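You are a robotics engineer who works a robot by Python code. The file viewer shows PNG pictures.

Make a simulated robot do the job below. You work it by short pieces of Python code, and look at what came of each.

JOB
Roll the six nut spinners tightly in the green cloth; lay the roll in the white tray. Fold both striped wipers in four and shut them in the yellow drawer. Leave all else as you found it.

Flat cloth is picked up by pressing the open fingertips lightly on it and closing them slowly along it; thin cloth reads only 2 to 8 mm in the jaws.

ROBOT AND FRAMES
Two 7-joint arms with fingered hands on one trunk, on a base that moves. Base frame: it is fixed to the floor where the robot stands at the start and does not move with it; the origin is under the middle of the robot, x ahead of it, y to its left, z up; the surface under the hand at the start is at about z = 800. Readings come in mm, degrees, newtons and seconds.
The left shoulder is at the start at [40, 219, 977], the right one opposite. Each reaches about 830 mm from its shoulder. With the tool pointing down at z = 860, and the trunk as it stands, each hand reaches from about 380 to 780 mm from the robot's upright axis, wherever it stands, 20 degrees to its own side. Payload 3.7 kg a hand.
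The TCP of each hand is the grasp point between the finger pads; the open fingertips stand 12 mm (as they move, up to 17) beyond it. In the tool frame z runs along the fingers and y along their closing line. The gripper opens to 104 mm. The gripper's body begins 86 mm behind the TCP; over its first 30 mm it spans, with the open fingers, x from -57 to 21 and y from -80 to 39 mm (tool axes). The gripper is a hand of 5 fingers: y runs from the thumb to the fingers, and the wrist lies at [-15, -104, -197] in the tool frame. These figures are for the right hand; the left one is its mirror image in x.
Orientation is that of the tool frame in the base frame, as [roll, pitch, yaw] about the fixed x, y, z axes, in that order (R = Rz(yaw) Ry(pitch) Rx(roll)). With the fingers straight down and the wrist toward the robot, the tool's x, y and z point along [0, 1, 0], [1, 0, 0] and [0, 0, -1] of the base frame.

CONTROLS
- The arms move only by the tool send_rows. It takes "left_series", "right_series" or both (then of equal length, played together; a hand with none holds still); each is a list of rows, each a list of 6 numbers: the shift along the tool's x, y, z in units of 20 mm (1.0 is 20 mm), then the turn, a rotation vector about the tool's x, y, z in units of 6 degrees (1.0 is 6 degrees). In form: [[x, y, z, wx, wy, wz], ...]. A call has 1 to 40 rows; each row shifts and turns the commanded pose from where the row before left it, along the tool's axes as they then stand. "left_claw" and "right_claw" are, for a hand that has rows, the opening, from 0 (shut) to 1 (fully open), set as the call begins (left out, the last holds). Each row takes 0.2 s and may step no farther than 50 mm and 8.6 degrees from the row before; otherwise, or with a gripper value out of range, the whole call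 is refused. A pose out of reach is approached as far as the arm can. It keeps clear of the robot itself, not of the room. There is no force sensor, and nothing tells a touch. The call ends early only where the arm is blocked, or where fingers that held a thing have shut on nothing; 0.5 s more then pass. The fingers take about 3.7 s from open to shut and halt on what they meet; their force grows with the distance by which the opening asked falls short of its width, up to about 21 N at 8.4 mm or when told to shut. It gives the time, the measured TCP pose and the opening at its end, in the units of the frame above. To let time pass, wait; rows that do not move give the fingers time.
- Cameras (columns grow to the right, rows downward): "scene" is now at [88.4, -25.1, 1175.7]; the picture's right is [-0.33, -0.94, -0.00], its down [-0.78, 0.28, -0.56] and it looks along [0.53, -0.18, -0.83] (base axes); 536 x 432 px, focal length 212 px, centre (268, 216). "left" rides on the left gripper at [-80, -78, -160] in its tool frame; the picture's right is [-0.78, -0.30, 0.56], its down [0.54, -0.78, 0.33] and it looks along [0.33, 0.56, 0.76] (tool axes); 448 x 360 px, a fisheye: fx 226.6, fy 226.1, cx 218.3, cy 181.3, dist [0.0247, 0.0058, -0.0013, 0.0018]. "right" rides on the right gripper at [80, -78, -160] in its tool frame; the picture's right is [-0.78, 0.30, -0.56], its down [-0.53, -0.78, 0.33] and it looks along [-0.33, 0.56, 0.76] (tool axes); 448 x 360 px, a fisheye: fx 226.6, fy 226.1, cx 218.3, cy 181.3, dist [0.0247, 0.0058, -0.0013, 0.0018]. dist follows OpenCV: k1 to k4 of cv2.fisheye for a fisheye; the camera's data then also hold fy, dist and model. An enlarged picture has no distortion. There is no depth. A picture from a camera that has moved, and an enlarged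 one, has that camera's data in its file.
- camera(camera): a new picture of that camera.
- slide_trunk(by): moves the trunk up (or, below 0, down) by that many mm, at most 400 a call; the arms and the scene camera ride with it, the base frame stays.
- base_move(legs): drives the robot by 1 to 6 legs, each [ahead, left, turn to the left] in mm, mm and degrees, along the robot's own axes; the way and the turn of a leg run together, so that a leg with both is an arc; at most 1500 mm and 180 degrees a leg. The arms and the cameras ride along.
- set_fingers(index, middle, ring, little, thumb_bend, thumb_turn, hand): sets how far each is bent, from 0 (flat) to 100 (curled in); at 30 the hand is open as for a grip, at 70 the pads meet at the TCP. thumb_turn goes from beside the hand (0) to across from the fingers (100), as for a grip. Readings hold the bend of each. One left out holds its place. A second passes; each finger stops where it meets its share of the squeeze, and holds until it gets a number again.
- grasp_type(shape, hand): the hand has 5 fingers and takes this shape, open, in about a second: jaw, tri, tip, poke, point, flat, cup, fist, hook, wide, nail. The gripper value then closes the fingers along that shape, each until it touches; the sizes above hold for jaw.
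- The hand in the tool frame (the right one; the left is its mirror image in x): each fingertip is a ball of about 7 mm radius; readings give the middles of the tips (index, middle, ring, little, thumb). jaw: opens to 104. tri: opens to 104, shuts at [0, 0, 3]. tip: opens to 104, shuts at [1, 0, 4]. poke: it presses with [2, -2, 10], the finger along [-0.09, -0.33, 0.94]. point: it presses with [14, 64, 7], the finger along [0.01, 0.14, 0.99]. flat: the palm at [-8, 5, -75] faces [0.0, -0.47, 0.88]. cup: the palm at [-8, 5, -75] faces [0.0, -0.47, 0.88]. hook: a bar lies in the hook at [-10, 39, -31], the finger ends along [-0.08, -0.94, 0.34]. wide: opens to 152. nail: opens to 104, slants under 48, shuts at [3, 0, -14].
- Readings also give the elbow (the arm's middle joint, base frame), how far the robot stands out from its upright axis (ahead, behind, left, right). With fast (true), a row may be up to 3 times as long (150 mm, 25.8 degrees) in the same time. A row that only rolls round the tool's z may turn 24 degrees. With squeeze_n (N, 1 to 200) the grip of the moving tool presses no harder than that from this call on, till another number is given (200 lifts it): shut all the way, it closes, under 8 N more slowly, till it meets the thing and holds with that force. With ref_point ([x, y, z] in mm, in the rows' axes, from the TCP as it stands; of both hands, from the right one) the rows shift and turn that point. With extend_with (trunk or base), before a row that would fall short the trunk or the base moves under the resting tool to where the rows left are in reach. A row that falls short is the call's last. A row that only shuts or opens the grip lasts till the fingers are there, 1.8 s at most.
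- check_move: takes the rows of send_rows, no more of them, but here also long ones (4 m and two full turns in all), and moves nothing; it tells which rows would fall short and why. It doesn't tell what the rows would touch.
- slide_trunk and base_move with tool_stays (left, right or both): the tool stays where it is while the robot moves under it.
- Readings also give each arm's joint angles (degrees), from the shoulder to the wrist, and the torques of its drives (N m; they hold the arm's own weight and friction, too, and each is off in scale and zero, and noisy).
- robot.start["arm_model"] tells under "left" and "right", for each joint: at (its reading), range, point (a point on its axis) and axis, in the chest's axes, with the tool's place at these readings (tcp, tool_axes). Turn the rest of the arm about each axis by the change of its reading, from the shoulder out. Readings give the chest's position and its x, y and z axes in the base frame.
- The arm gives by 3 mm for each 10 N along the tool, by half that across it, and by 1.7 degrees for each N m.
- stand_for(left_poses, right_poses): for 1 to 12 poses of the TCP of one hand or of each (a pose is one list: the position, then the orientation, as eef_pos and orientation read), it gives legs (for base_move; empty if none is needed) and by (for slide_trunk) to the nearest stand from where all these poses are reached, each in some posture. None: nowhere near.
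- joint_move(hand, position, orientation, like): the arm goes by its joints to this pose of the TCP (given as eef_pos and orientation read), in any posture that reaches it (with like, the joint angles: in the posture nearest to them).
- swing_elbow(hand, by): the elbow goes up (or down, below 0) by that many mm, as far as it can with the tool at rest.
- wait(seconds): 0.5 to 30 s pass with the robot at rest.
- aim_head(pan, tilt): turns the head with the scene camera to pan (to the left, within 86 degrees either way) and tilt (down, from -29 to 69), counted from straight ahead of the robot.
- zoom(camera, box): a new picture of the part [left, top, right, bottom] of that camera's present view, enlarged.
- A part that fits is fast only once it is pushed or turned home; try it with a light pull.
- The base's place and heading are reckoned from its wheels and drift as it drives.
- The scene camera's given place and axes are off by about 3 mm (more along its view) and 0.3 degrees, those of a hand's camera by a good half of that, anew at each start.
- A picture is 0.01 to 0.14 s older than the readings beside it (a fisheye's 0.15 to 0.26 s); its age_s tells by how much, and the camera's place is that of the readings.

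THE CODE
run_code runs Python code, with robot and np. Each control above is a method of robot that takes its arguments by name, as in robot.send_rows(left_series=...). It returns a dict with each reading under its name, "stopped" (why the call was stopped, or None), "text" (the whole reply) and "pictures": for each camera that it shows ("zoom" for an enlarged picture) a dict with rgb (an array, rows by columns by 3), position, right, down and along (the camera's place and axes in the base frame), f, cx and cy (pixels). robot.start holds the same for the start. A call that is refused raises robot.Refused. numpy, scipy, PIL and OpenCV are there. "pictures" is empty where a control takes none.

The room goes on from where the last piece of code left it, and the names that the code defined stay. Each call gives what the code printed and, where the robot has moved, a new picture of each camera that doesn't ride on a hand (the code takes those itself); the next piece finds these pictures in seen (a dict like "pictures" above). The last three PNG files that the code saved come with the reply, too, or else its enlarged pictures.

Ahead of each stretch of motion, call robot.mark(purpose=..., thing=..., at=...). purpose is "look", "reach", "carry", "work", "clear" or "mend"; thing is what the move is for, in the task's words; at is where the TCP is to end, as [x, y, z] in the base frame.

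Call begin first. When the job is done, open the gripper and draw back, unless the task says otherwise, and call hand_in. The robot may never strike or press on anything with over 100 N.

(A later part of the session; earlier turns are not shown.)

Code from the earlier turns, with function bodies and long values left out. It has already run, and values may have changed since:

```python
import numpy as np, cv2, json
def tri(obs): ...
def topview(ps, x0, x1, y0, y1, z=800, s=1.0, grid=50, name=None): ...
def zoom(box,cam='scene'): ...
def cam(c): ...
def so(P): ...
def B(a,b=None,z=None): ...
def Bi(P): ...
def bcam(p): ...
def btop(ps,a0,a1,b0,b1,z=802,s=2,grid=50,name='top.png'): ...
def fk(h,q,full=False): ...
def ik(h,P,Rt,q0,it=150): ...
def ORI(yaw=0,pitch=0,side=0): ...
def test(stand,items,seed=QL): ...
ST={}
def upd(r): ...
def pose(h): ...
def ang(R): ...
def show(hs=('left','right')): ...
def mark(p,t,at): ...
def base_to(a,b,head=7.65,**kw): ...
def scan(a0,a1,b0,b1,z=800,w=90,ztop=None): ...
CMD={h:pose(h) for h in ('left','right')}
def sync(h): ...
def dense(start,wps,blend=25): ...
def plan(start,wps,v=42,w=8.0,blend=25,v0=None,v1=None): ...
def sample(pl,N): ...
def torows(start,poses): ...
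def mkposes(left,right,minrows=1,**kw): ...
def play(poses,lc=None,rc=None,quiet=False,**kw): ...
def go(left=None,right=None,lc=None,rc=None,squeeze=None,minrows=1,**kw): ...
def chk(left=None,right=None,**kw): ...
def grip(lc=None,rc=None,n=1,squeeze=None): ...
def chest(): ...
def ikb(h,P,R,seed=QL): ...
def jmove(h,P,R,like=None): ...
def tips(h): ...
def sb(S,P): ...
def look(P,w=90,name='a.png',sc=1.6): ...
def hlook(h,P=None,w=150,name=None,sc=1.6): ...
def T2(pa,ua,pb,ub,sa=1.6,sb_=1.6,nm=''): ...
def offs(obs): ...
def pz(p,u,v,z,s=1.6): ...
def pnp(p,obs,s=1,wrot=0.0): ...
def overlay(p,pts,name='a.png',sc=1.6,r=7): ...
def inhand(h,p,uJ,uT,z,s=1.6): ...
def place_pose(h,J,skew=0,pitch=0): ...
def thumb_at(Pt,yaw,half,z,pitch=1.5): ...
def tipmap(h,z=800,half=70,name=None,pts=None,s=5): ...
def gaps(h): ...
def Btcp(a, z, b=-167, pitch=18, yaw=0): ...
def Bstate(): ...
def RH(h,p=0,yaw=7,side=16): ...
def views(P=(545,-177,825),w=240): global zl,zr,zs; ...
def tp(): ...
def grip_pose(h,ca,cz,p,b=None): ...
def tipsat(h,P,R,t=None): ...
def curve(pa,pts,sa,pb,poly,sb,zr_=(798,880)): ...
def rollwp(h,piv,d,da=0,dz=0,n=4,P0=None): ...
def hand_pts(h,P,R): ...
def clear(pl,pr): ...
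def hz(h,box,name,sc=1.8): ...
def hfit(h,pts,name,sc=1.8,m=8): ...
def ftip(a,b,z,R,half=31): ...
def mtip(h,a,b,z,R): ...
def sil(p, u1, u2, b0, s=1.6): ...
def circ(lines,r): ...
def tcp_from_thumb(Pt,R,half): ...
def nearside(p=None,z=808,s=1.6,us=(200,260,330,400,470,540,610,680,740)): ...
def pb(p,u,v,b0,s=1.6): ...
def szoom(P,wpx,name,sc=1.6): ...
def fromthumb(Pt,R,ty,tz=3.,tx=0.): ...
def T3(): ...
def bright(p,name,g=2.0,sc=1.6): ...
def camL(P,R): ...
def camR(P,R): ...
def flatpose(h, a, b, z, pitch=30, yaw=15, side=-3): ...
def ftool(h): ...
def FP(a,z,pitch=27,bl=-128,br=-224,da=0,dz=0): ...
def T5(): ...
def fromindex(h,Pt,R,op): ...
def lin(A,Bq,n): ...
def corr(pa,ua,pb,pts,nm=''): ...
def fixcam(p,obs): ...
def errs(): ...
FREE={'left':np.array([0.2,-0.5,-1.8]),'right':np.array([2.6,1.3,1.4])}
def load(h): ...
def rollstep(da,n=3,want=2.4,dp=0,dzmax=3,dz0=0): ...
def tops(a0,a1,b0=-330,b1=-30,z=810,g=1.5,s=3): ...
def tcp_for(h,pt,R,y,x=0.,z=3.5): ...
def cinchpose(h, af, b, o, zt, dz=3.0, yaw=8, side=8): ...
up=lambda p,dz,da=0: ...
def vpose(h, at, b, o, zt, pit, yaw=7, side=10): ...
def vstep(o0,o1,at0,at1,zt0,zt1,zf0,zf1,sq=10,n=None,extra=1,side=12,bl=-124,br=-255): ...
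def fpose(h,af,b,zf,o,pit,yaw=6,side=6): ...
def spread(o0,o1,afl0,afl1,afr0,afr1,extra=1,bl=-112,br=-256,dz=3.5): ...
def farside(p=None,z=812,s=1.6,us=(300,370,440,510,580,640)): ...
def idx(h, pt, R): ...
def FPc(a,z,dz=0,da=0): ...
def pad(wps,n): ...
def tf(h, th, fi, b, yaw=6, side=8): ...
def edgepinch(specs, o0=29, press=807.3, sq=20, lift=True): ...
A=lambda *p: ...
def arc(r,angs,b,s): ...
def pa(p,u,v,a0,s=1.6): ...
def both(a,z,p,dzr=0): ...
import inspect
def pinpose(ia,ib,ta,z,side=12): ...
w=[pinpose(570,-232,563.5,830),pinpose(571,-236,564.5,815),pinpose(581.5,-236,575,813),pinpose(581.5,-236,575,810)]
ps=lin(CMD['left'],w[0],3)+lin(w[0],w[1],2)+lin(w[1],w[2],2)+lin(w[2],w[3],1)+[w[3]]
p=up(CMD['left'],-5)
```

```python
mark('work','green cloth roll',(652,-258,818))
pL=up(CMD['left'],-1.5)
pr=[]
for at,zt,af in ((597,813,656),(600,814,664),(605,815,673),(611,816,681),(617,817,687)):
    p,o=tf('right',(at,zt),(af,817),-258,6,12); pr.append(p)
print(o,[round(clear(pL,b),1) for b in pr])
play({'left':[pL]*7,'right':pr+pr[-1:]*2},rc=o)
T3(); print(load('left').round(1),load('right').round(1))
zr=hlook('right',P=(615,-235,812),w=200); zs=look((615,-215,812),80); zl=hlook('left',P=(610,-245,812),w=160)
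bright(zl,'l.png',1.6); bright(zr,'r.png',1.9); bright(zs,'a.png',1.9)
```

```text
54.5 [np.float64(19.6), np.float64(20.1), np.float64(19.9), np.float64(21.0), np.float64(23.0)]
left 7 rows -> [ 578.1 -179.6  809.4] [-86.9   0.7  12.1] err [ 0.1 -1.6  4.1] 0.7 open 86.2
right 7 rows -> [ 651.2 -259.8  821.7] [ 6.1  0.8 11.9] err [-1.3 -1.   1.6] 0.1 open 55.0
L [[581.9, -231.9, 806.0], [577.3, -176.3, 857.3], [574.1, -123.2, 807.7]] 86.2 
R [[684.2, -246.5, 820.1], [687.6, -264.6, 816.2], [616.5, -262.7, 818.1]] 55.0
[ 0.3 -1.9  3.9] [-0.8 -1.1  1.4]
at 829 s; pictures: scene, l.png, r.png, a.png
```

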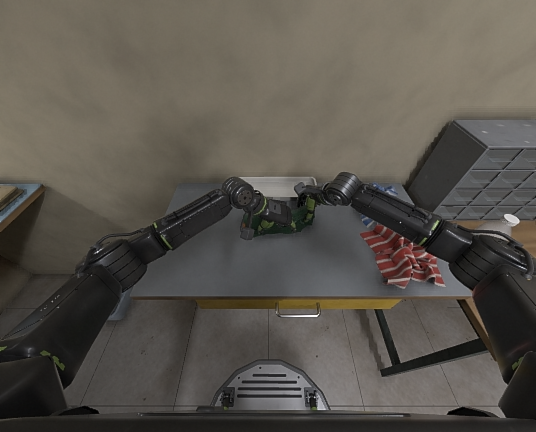

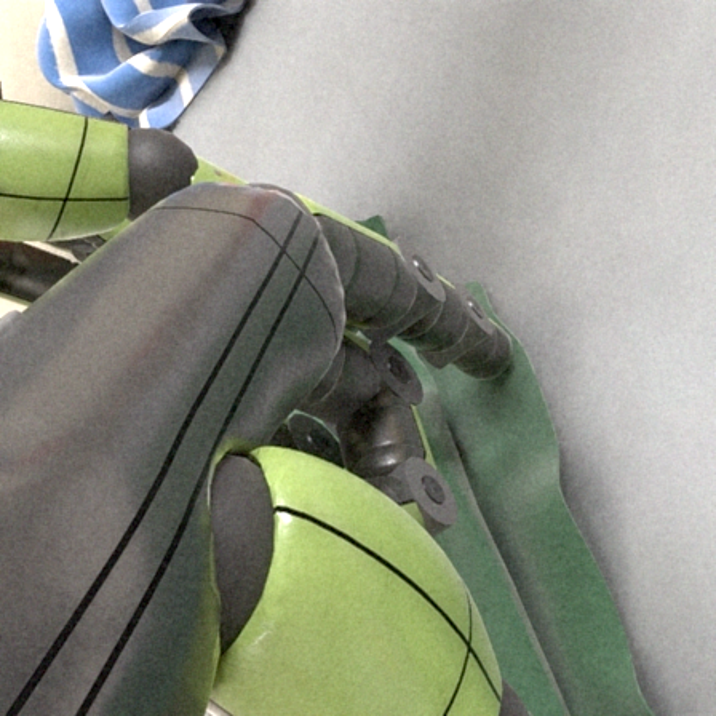

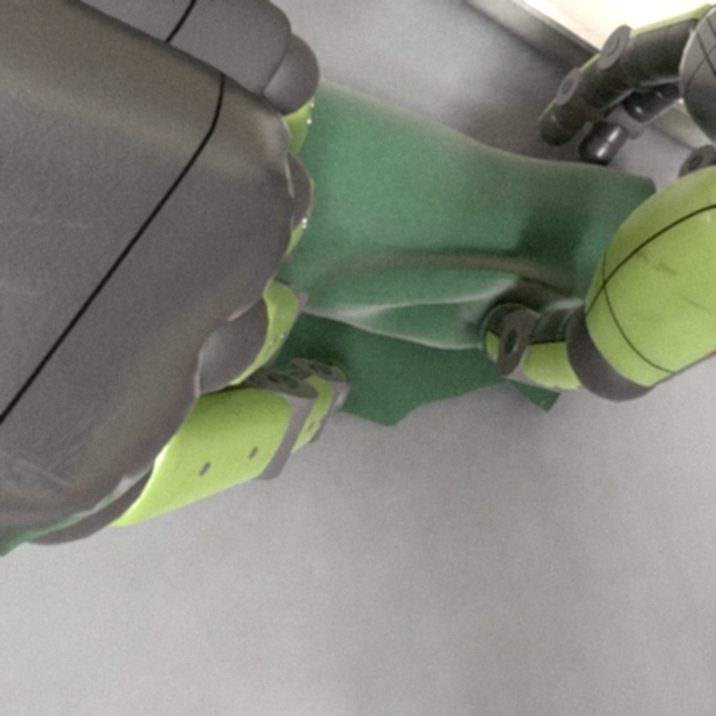

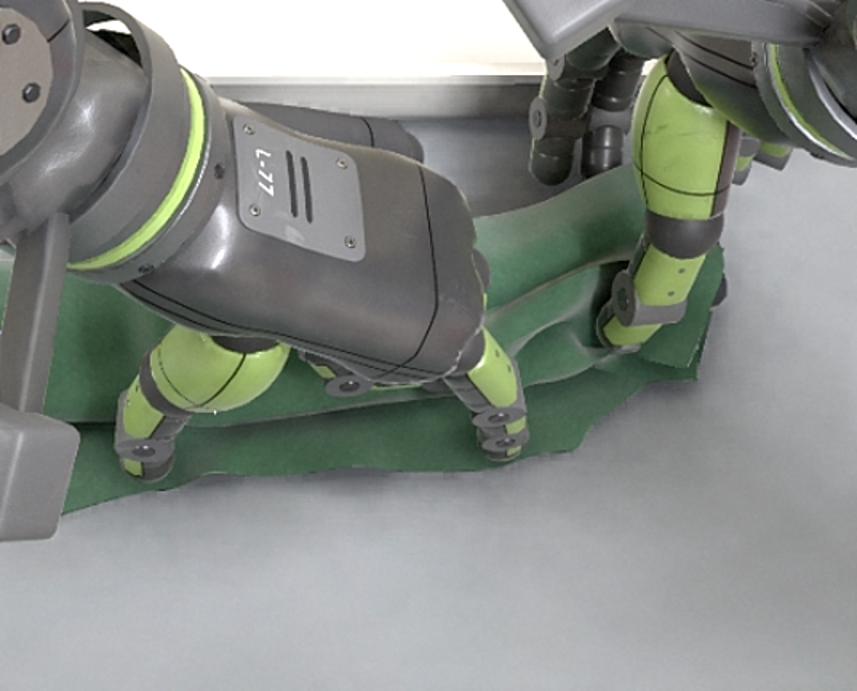

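```python
pr=[]
for at,zt,af in ((622,818,692),(627,818.5,697),(633,819,703)):
    p,o=tf('right',(at,zt),(af,819),-258,6,12); pr.append(p)
mark('work','green cloth roll',pr[-1][0])
play({'right':pr+pr[-1:]*1})
T3(); print(load('left').round(1),load('right').round(1))
zr=hlook('right',P=(630,-235,812),w=200); zs=look((630,-215,812),80); zl=hlook('left',P=(620,-245,812),w=160)
bright(zl,'l.png',1.6); bright(zr,'r.png',1.9); bright(zs,'a.png',1.9)
```

```text
right 4 rows -> [ 667.3 -259.7  822.7] [ 6.   0.6 12. ] err [-1.3 -0.9  0.6] 0.2 open 54.6
L [[581.0, -230.5, 805.8], [577.5, -175.9, 857.6], [574.6, -124.8, 807.7]] 86.2 
R [[700.3, -246.5, 821.0], [703.6, -264.6, 817.0], [632.5, -262.6, 819.2]] 54.6
[ 0.6 -1.7  4.2] [-0.8 -1.   0.4]
at 832 s; pictures: scene, l.png, r.png, a.png
```

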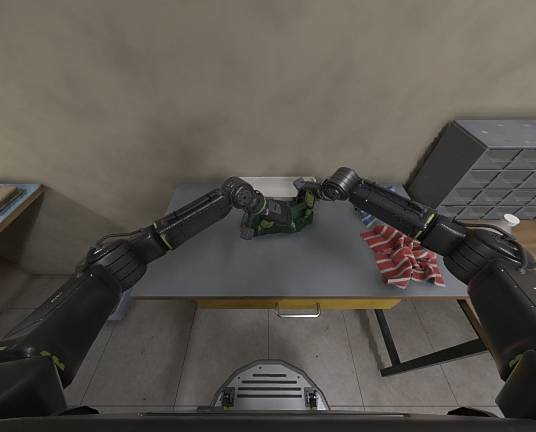

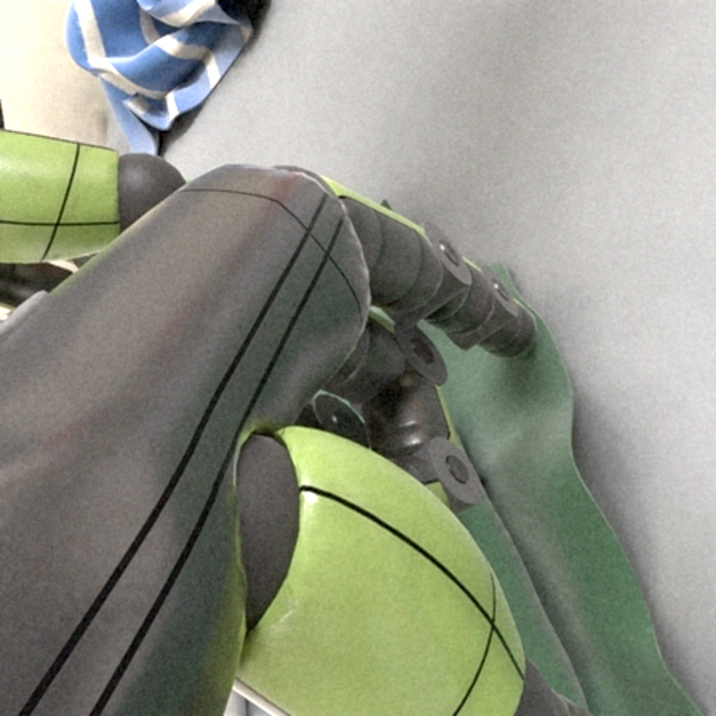

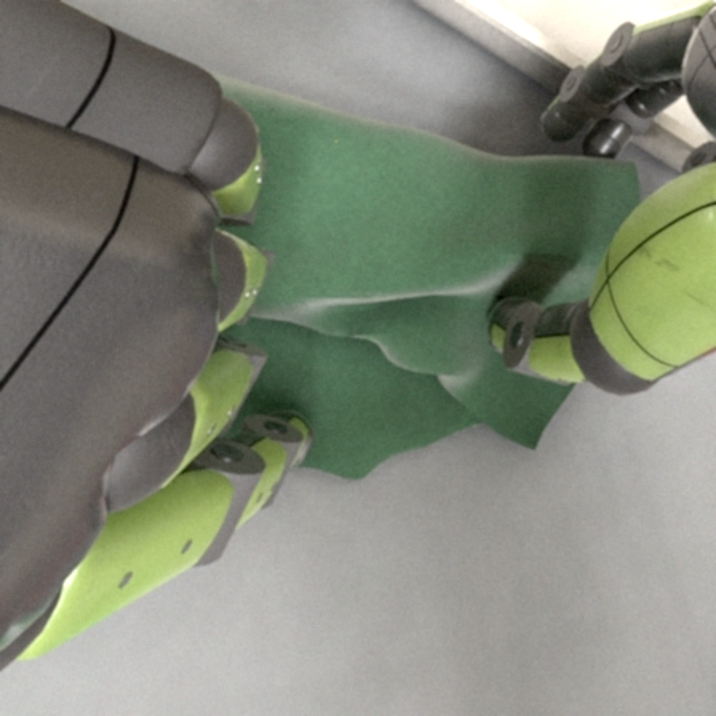

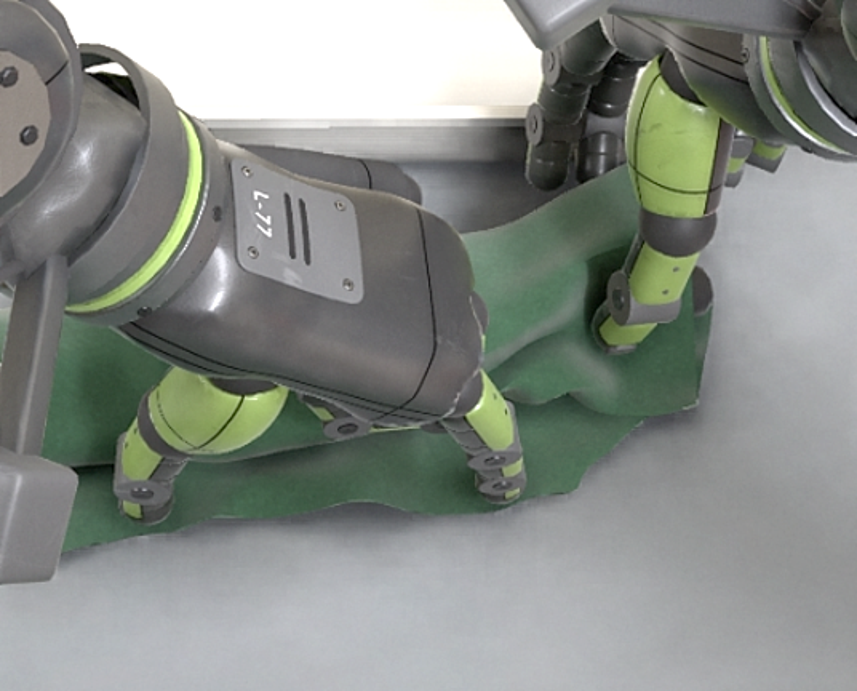

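```python
tops(540,730,-340,-160,z=812,s=4)
```

```text
at 832 s; pictures: t1.png, t2.png, t3.png
```

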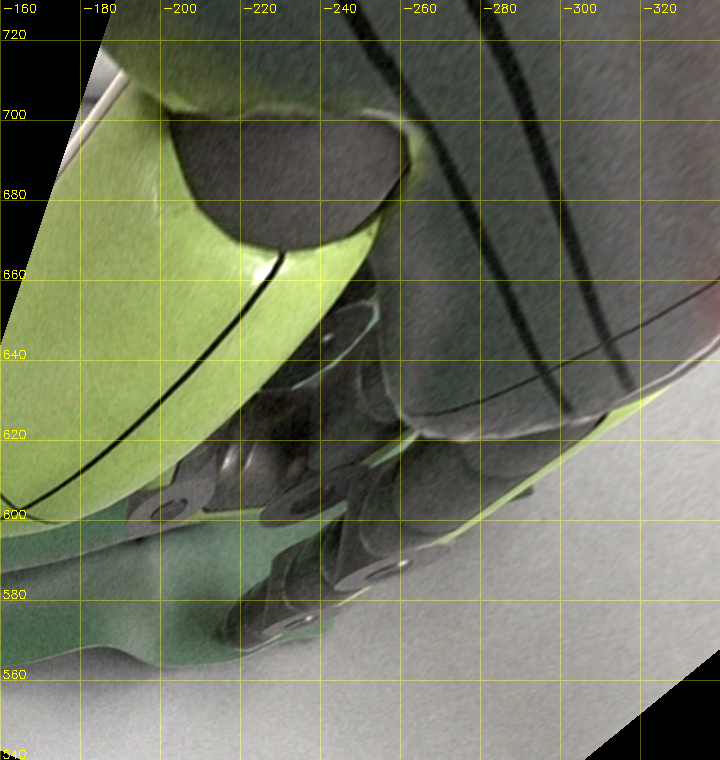

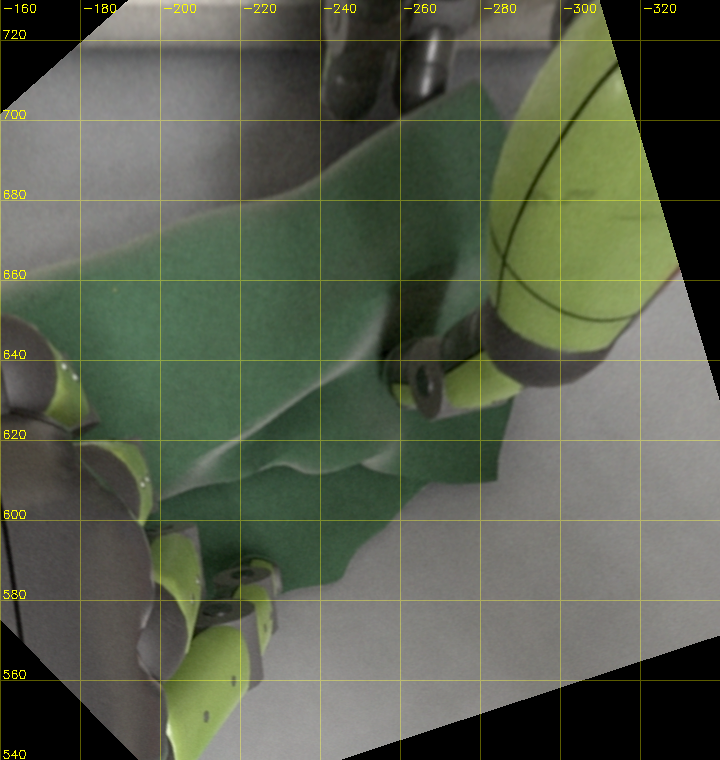

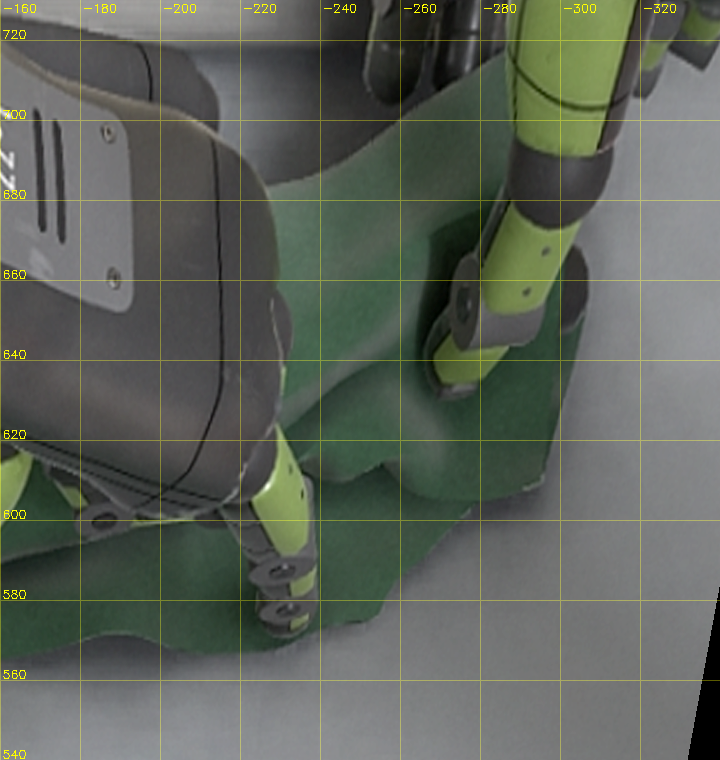

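```python
mark('work','green cloth roll',(662,-258,818))
pr=[]; n=4
for k in range(1,n+1):
    t=k/n
    p,o=tf('right',(633+3*t,819-3.5*t),(703-17*t,819-5.5*t),-258+1*t,6+7*t,12); pr.append(p)
print(o,[round(clear(CMD['left'],b),1) for b in pr])
play({'right':pr+pr[-1:]*2},rc=o,squeeze_n=7)
T3(); print(load('left').round(1),load('right').round(1))
mark('reach','green cloth roll',(612,-108,868))
w=[(CMD['left'][0]+A(-2,4,22),CMD['left'][1]),(A(580,-140,866),ORI(-70,0,5)),(A(612,-108,868),ORI(-6,0,-12))]
ps=mkposes(w,None,1); print(min(clear(p,CMD['right']) for p in ps['left']))
go(left=w,minrows=12)
upd(robot.grasp_type(shape='tri',hand='left'))
T3()
views(A(630,-200,815),280)
```

```text
34.539984012787215 [np.float64(30.8), np.float64(31.2), np.float64(31.3), np.float64(31.6)]
right 6 rows -> [ 661.4 -258.5  820.7] [13.1 -1.  12.1] err [-0.4 -0.8  3.1] 0.2 open 32.0
L [[581.8, -230.4, 806.0], [577.6, -175.9, 857.5], [571.5, -123.2, 807.0]] 85.8 
R [[679.8, -245.4, 818.7], [684.8, -260.7, 816.1], [636.3, -263.5, 818.1]] 32.0
[ 0.6 -1.6  4.1] [ 0.1 -0.9  2.9]
10.014011969504999
left 12 rows -> [ 612.2 -107.7  866.7] [ -5.9   0.2 -12. ] err [ 0.2  0.3 -1.3] 0.2 open 97.9
L [[670.1, -122.4, 866.9], [668.0, -105.5, 861.4], [552.9, -101.7, 865.2]] 99.8 
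R [[679.6, -244.3, 817.7], [684.9, -260.3, 815.6], [635.4, -264.1, 817.4]] 32.0
at 838 s; pictures: scene, l.png, r.png, a.png
```

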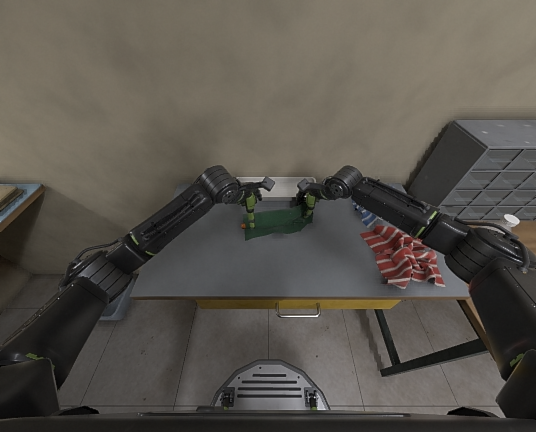

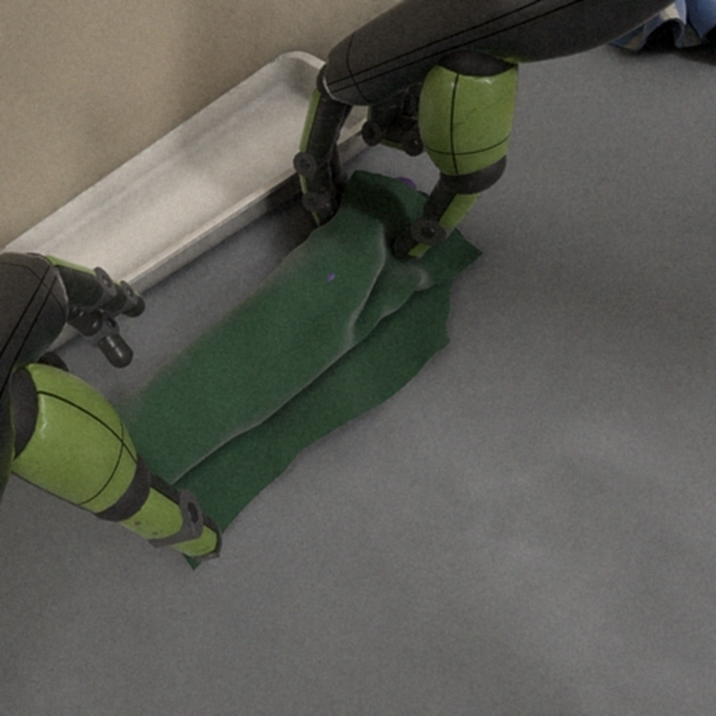

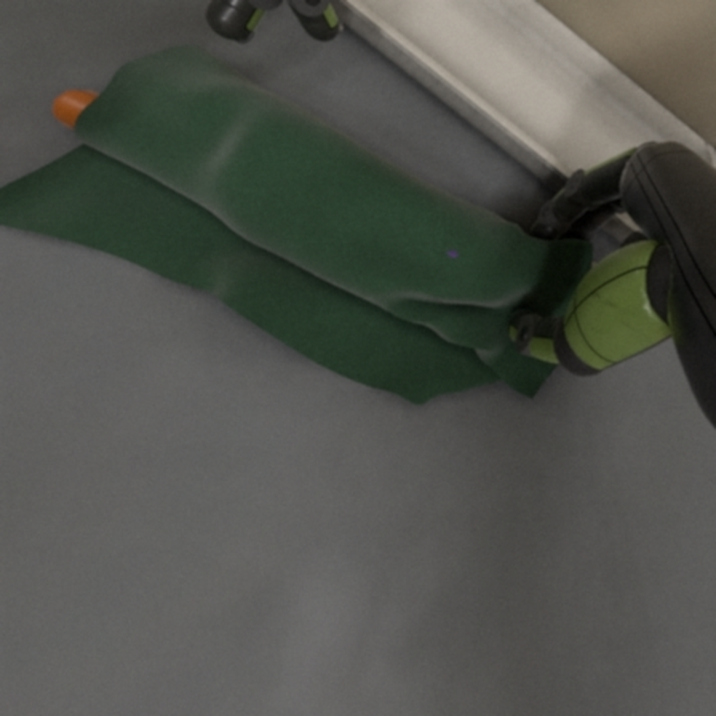

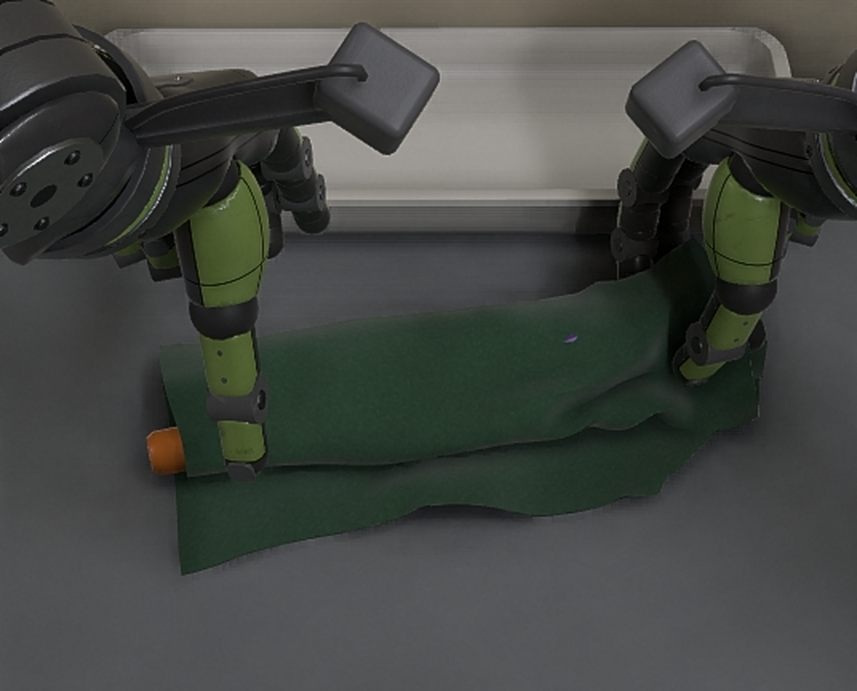

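```python
tops(530,730,-340,-30,z=812,s=3)
```

```text
at 838 s; pictures: t1.png, t2.png, t3.png
```

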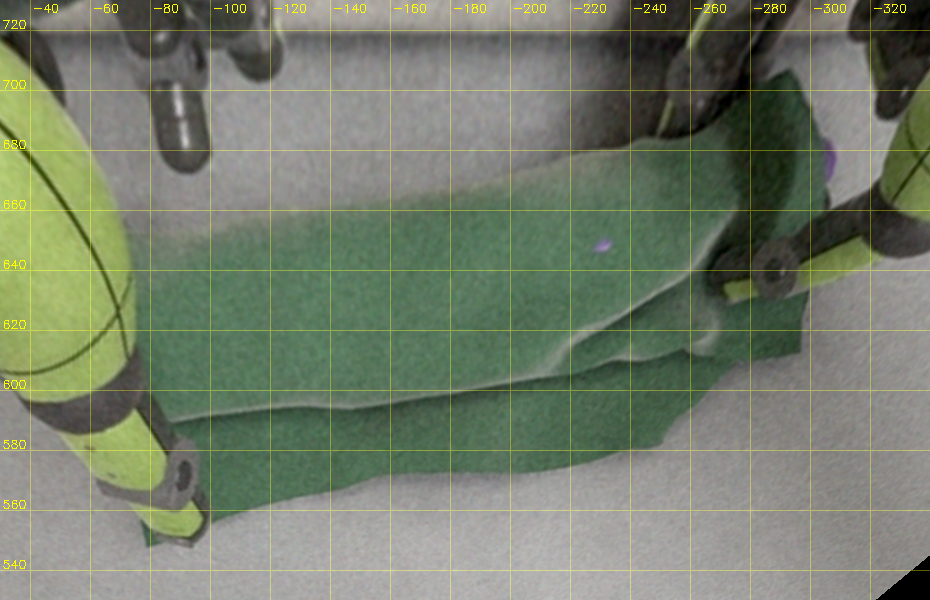

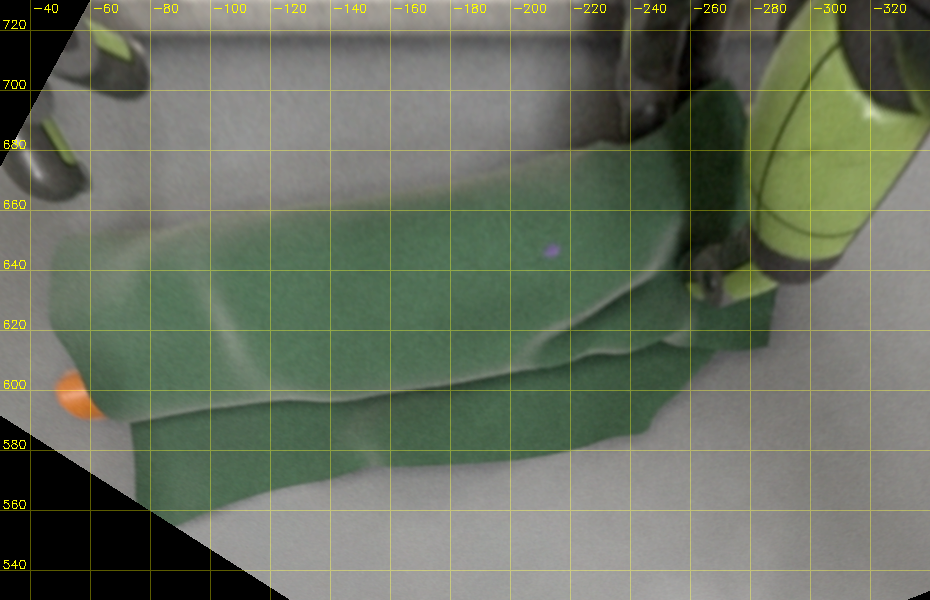

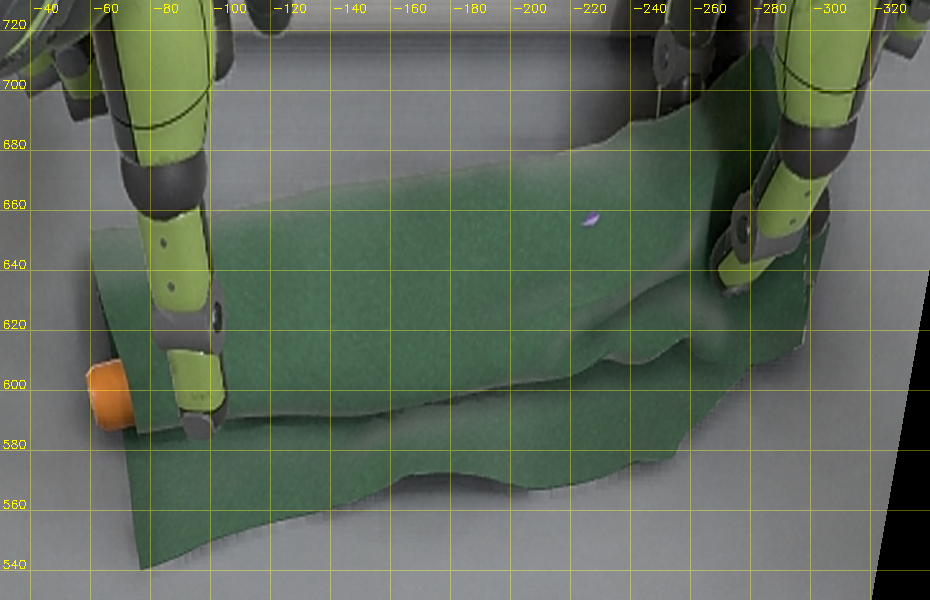

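```python
def about_thumb(h,th,yaw,pit,side):
    t=np.array(ST[h+'_fingertips'])[4]; R=ORI(yaw,pit,side)
    return np.array(th,float)-R@t-FREE[h],R
pr=[]; n=8
for k in range(1,n+1):
    t=k/n
    pr.append(about_thumb('right',(635.5-9*t,-264,816+1.5*min(1,2*t)),13-3*t,-1+45*t,12))
print([round(clear(CMD['left'],b),1) for b in pr], pr[-1][0].round(1), hand_pts('right',*pr[-1])[0][:,2].min())
r=robot.check_move(right_series=torows(CMD['right'],pr)); print(r['text'][:200])
mark('work','green cloth roll',pr[-1][0])
play({'right':pr+pr[-1:]})
T3(); print(load('right').round(1))
zl=hlook('left',P=(640,-250,825),w=160); zr=hlook('right',P=(635,-235,825),w=220); zs=look((640,-235,825),80)
bright(zl,'l.png',1.6); bright(zr,'r.png',1.9); bright(zs,'a.png',1.9)
```

```text
[np.float64(55.2), np.float64(57.7), np.float64(63.7), np.float64(72.7), np.float64(84.2), np.float64(97.4), np.float64(111.4), np.float64(112.1)] [ 643.7 -261.2  838.2] 810.4919860583412
every row is in reach
right fingertips at the last pose, as now bent (base frame): [[685.0, -160.0, 852.0], [692.0, -175.0, 851.0], [645.0, -220.0, 870.0], [645.0, -233.0, 871.0], [655.0, -179.0, 818.
right 9 rows -> [ 642.5 -261.7  838.3] [10.  43.7 11.9] err [-1.2 -0.4  0.1] 0.3 open 33.5
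L [[670.2, -121.9, 866.7], [671.3, -105.5, 861.5], [553.0, -101.4, 865.0]] 101.4 
R [[659.5, -250.1, 854.0], [664.2, -265.2, 851.0], [626.1, -264.1, 818.8]] 33.5
[-0.7 -0.5 -0.1]
at 840 s; pictures: scene, l.png, r.png, a.png
```

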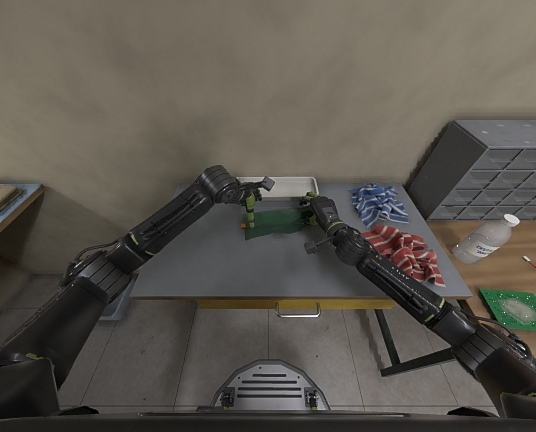

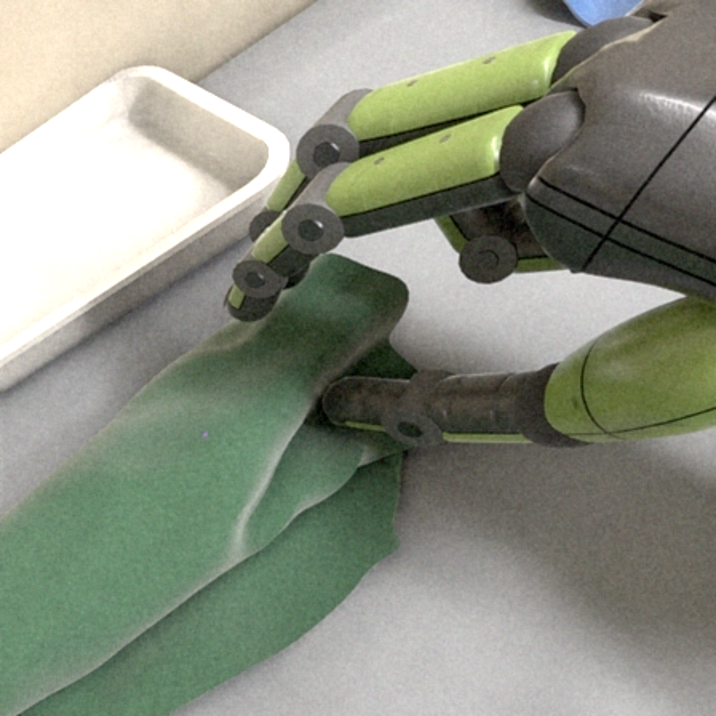

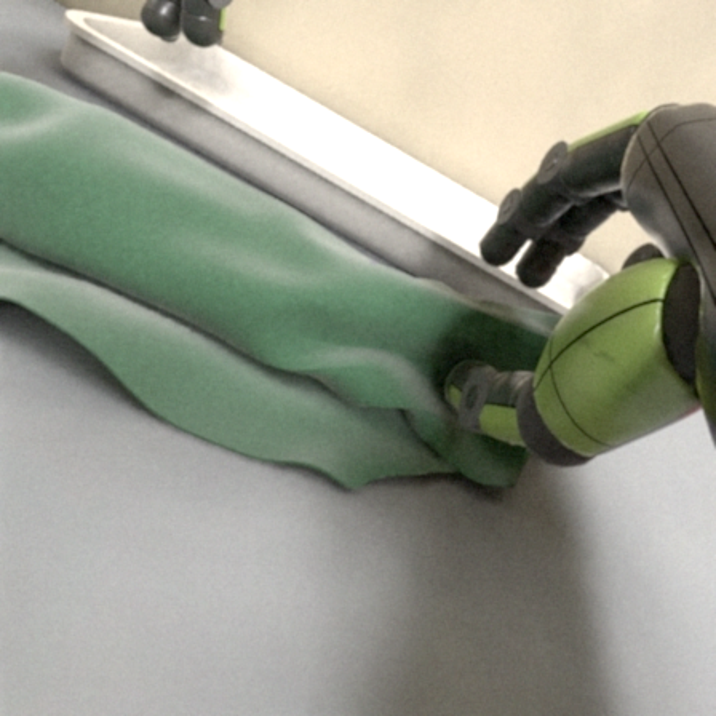

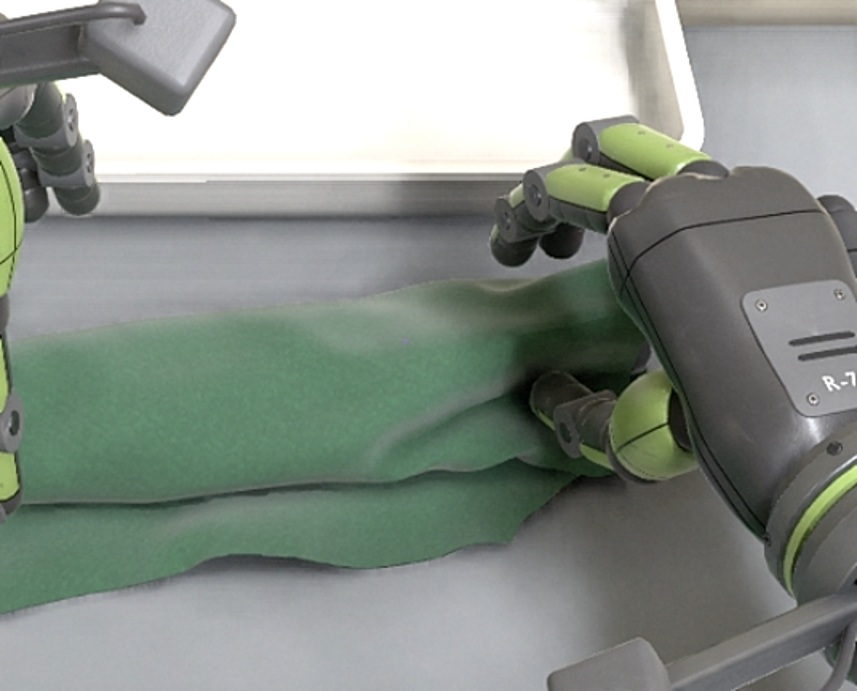

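```python
zl=hlook('left',P=(640,-220,815),w=220); zs=look((640,-200,825),100)
tops(540,730,-340,-100,z=820,s=4)
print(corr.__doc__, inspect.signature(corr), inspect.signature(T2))
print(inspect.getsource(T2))
```

```text
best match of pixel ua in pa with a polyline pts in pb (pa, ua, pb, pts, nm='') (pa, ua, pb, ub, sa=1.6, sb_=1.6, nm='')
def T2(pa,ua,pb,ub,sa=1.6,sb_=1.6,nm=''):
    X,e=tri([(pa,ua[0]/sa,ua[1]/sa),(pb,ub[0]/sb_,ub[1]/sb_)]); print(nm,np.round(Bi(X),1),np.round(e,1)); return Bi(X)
at 840 s; pictures: t1.png, t2.png, t3.png
```

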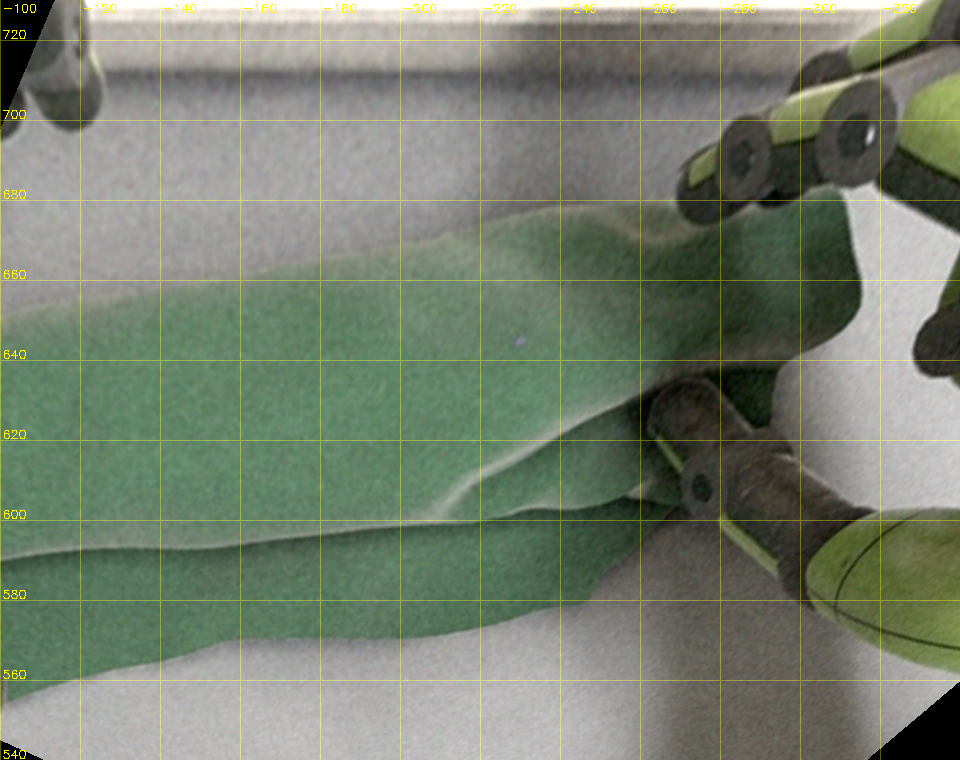

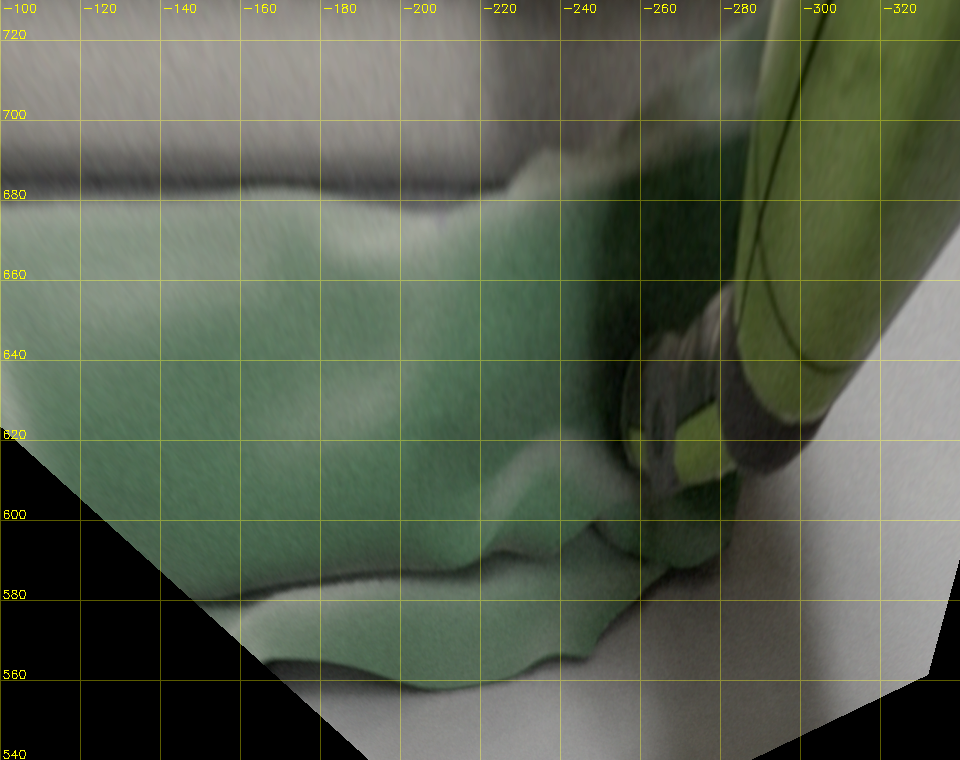

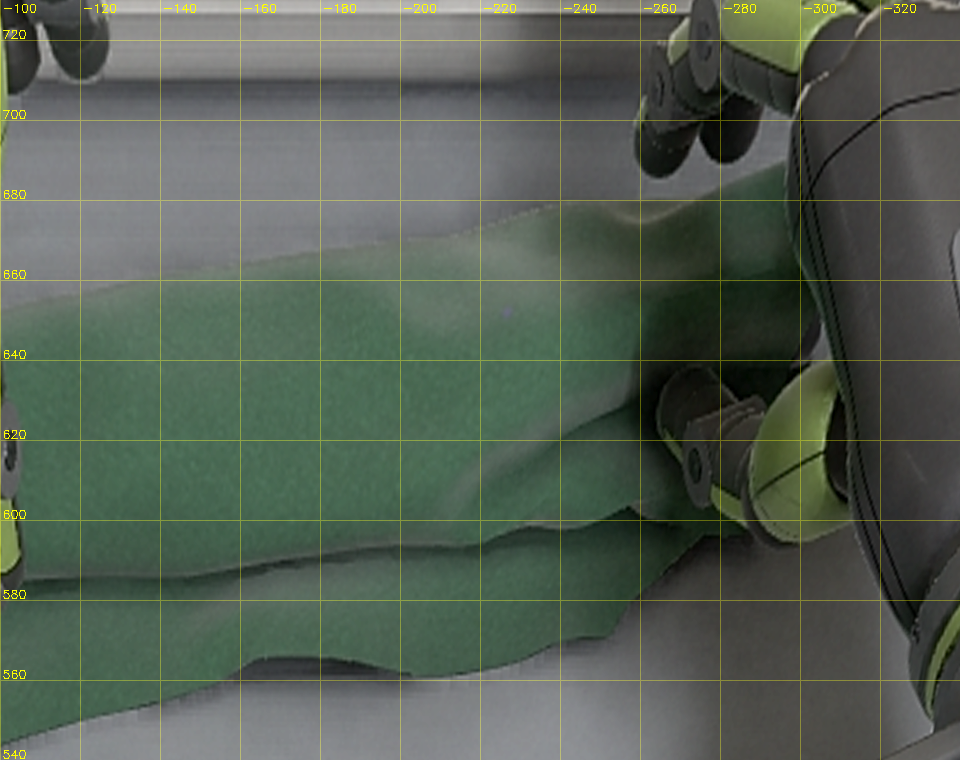

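```python
mark('mend','green cloth roll',(658,-260,818))
pr=[]
for (af,zf) in ((668,853),(677,850),(685,843),(690,833),(692,823),(692,813.5)):
    p,o=tf('right',(626.5,818),(af,zf),-262,11,12); pr.append(p)
print(o,[round(clear(CMD['left'],b),1) for b in pr])
play({'right':pr+pr[-1:]},rc=o,quiet=True)
T3()
pr=[]
for af in (686.5,681,675.5,672):
    p,o=tf('right',(626.5,817.5),(af,813),-262,11,12); pr.append(p)
play({'right':pr+pr[-1:]*2},rc=12,squeeze_n=6)
T3(); print(load('right').round(1))
zl=hlook('left',P=(640,-250,825),w=160); zr=hlook('right',P=(635,-235,825),w=220); zs=look((640,-235,825),80)
bright(zl,'l.png',1.6); bright(zr,'r.png',1.9); bright(zs,'a.png',1.9)
```

```text
50.15439817712138 [np.float64(113.5), np.float64(99.2), np.float64(77.8), np.float64(61.9), np.float64(55.8), np.float64(58.2)]
Traceback (most recent call last):
  File "code417", line 6, in <module>
    play({'right':pr+pr[-1:]},rc=o,quiet=True)
    ~~~~^^^^^^^^^^^^^^^^^^^^^^^^^^^^^^^^^^^^^^
  File "code10", line 50, in play
    r=upd(robot.send_rows(**a))
          ~~~~~~~~~~~~~~~^^^^^
Refused: row 3 steps farther than a row can; nothing moved
at 840 s; pictures: scene
```

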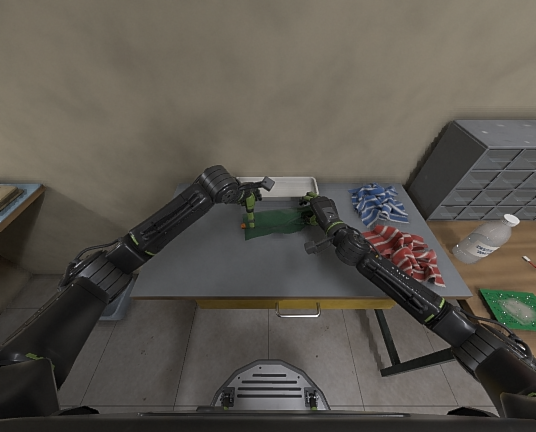

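```python
pr=[]
n=8
for k in range(1,n+1):
    t=k/n; d=49.5+(65.7-49.5)*min(1,t*8/3); an=np.radians(43+(-4-43)*t)
    p,o=tf('right',(626.5,818),(626.5+d*np.cos(an),818+d*np.sin(an)),-262,11,12); pr.append(p)
print(o)
play({'right':pr},rc=o,quiet=True)
T3()
pr=[]
for af in (686.5,681,675.5,672):
    p,o=tf('right',(626.5,817.5),(af,813),-262,11,12); pr.append(p)
play({'right':pr+pr[-1:]*2},rc=12,squeeze_n=6)
T3(); print(load('right').round(1))
zl=hlook('left',P=(640,-250,825),w=160); zr=hlook('right',P=(635,-235,825),w=220); zs=look((640,-235,825),80)
bright(zl,'l.png',1.6); bright(zr,'r.png',1.9); bright(zs,'a.png',1.9)
```

```text
50.200000000000045
L [[669.9, -121.9, 866.9], [671.0, -105.6, 861.7], [552.7, -101.2, 865.2]] 101.4 
R [[689.3, -247.8, 814.2], [691.6, -264.2, 812.3], [626.8, -268.9, 817.8]] 48.0
right 6 rows -> [ 650.9 -263.8  822.9] [10.9 -4.2 12. ] err [ 0.7 -1.   4.5] 0.2 open 22.6
L [[669.9, -121.9, 866.8], [671.0, -105.6, 861.6], [552.7, -101.2, 865.1]] 101.4 
R [[666.6, -251.4, 820.0], [669.9, -267.8, 816.0], [633.0, -266.2, 821.4]] 22.6
[ 1.2 -1.1  4.3]
at 845 s; pictures: scene, l.png, r.png, a.png
```

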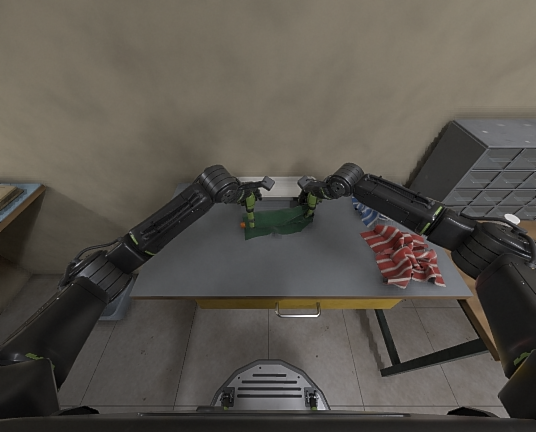

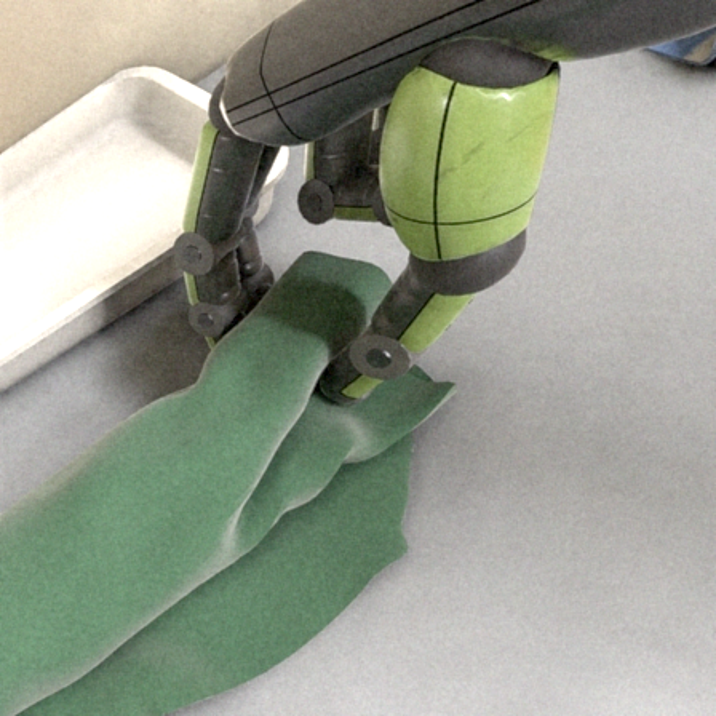

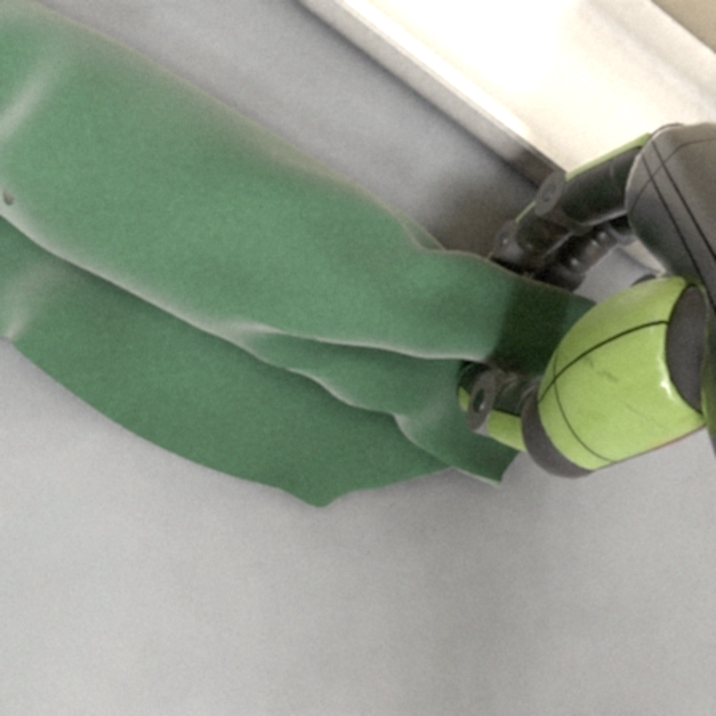

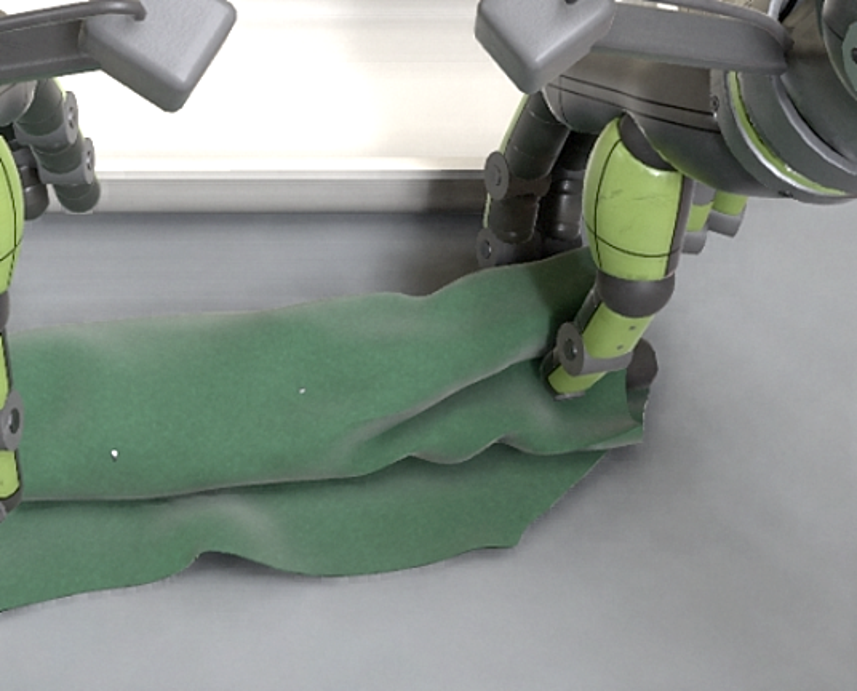

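```python
mark('work','green cloth roll',(638,-262,834))
pr=[]; n=8
for k in range(1,n+1):
    t=k/n
    pr.append(about_thumb('right',(632-7*t,-265.5,818+3*min(1,2*t)),11-2*t,-4+49*t,12))
play({'right':pr+pr[-1:]})
T3(); print(load('right').round(1))
zl=hlook('left',P=(640,-250,825),w=160); zr=hlook('right',P=(635,-235,825),w=220); zs=look((640,-235,825),80)
bright(zl,'l.png',1.6); bright(zr,'r.png',1.9); bright(zs,'a.png',1.9)
```

```text
right 9 rows -> [ 634.5 -265.5  836.5] [ 9.4 44.7 11.7] err [-1.7 -0.6  1. ] 0.4 open 21.1
L [[669.8, -121.8, 866.8], [670.9, -105.4, 861.6], [552.6, -101.3, 865.1]] 101.4 
R [[646.2, -252.9, 846.4], [650.0, -270.5, 844.1], [625.0, -267.0, 824.6]] 21.1
[-1.2 -0.7  0.8]
at 847 s; pictures: scene, l.png, r.png, a.png
```

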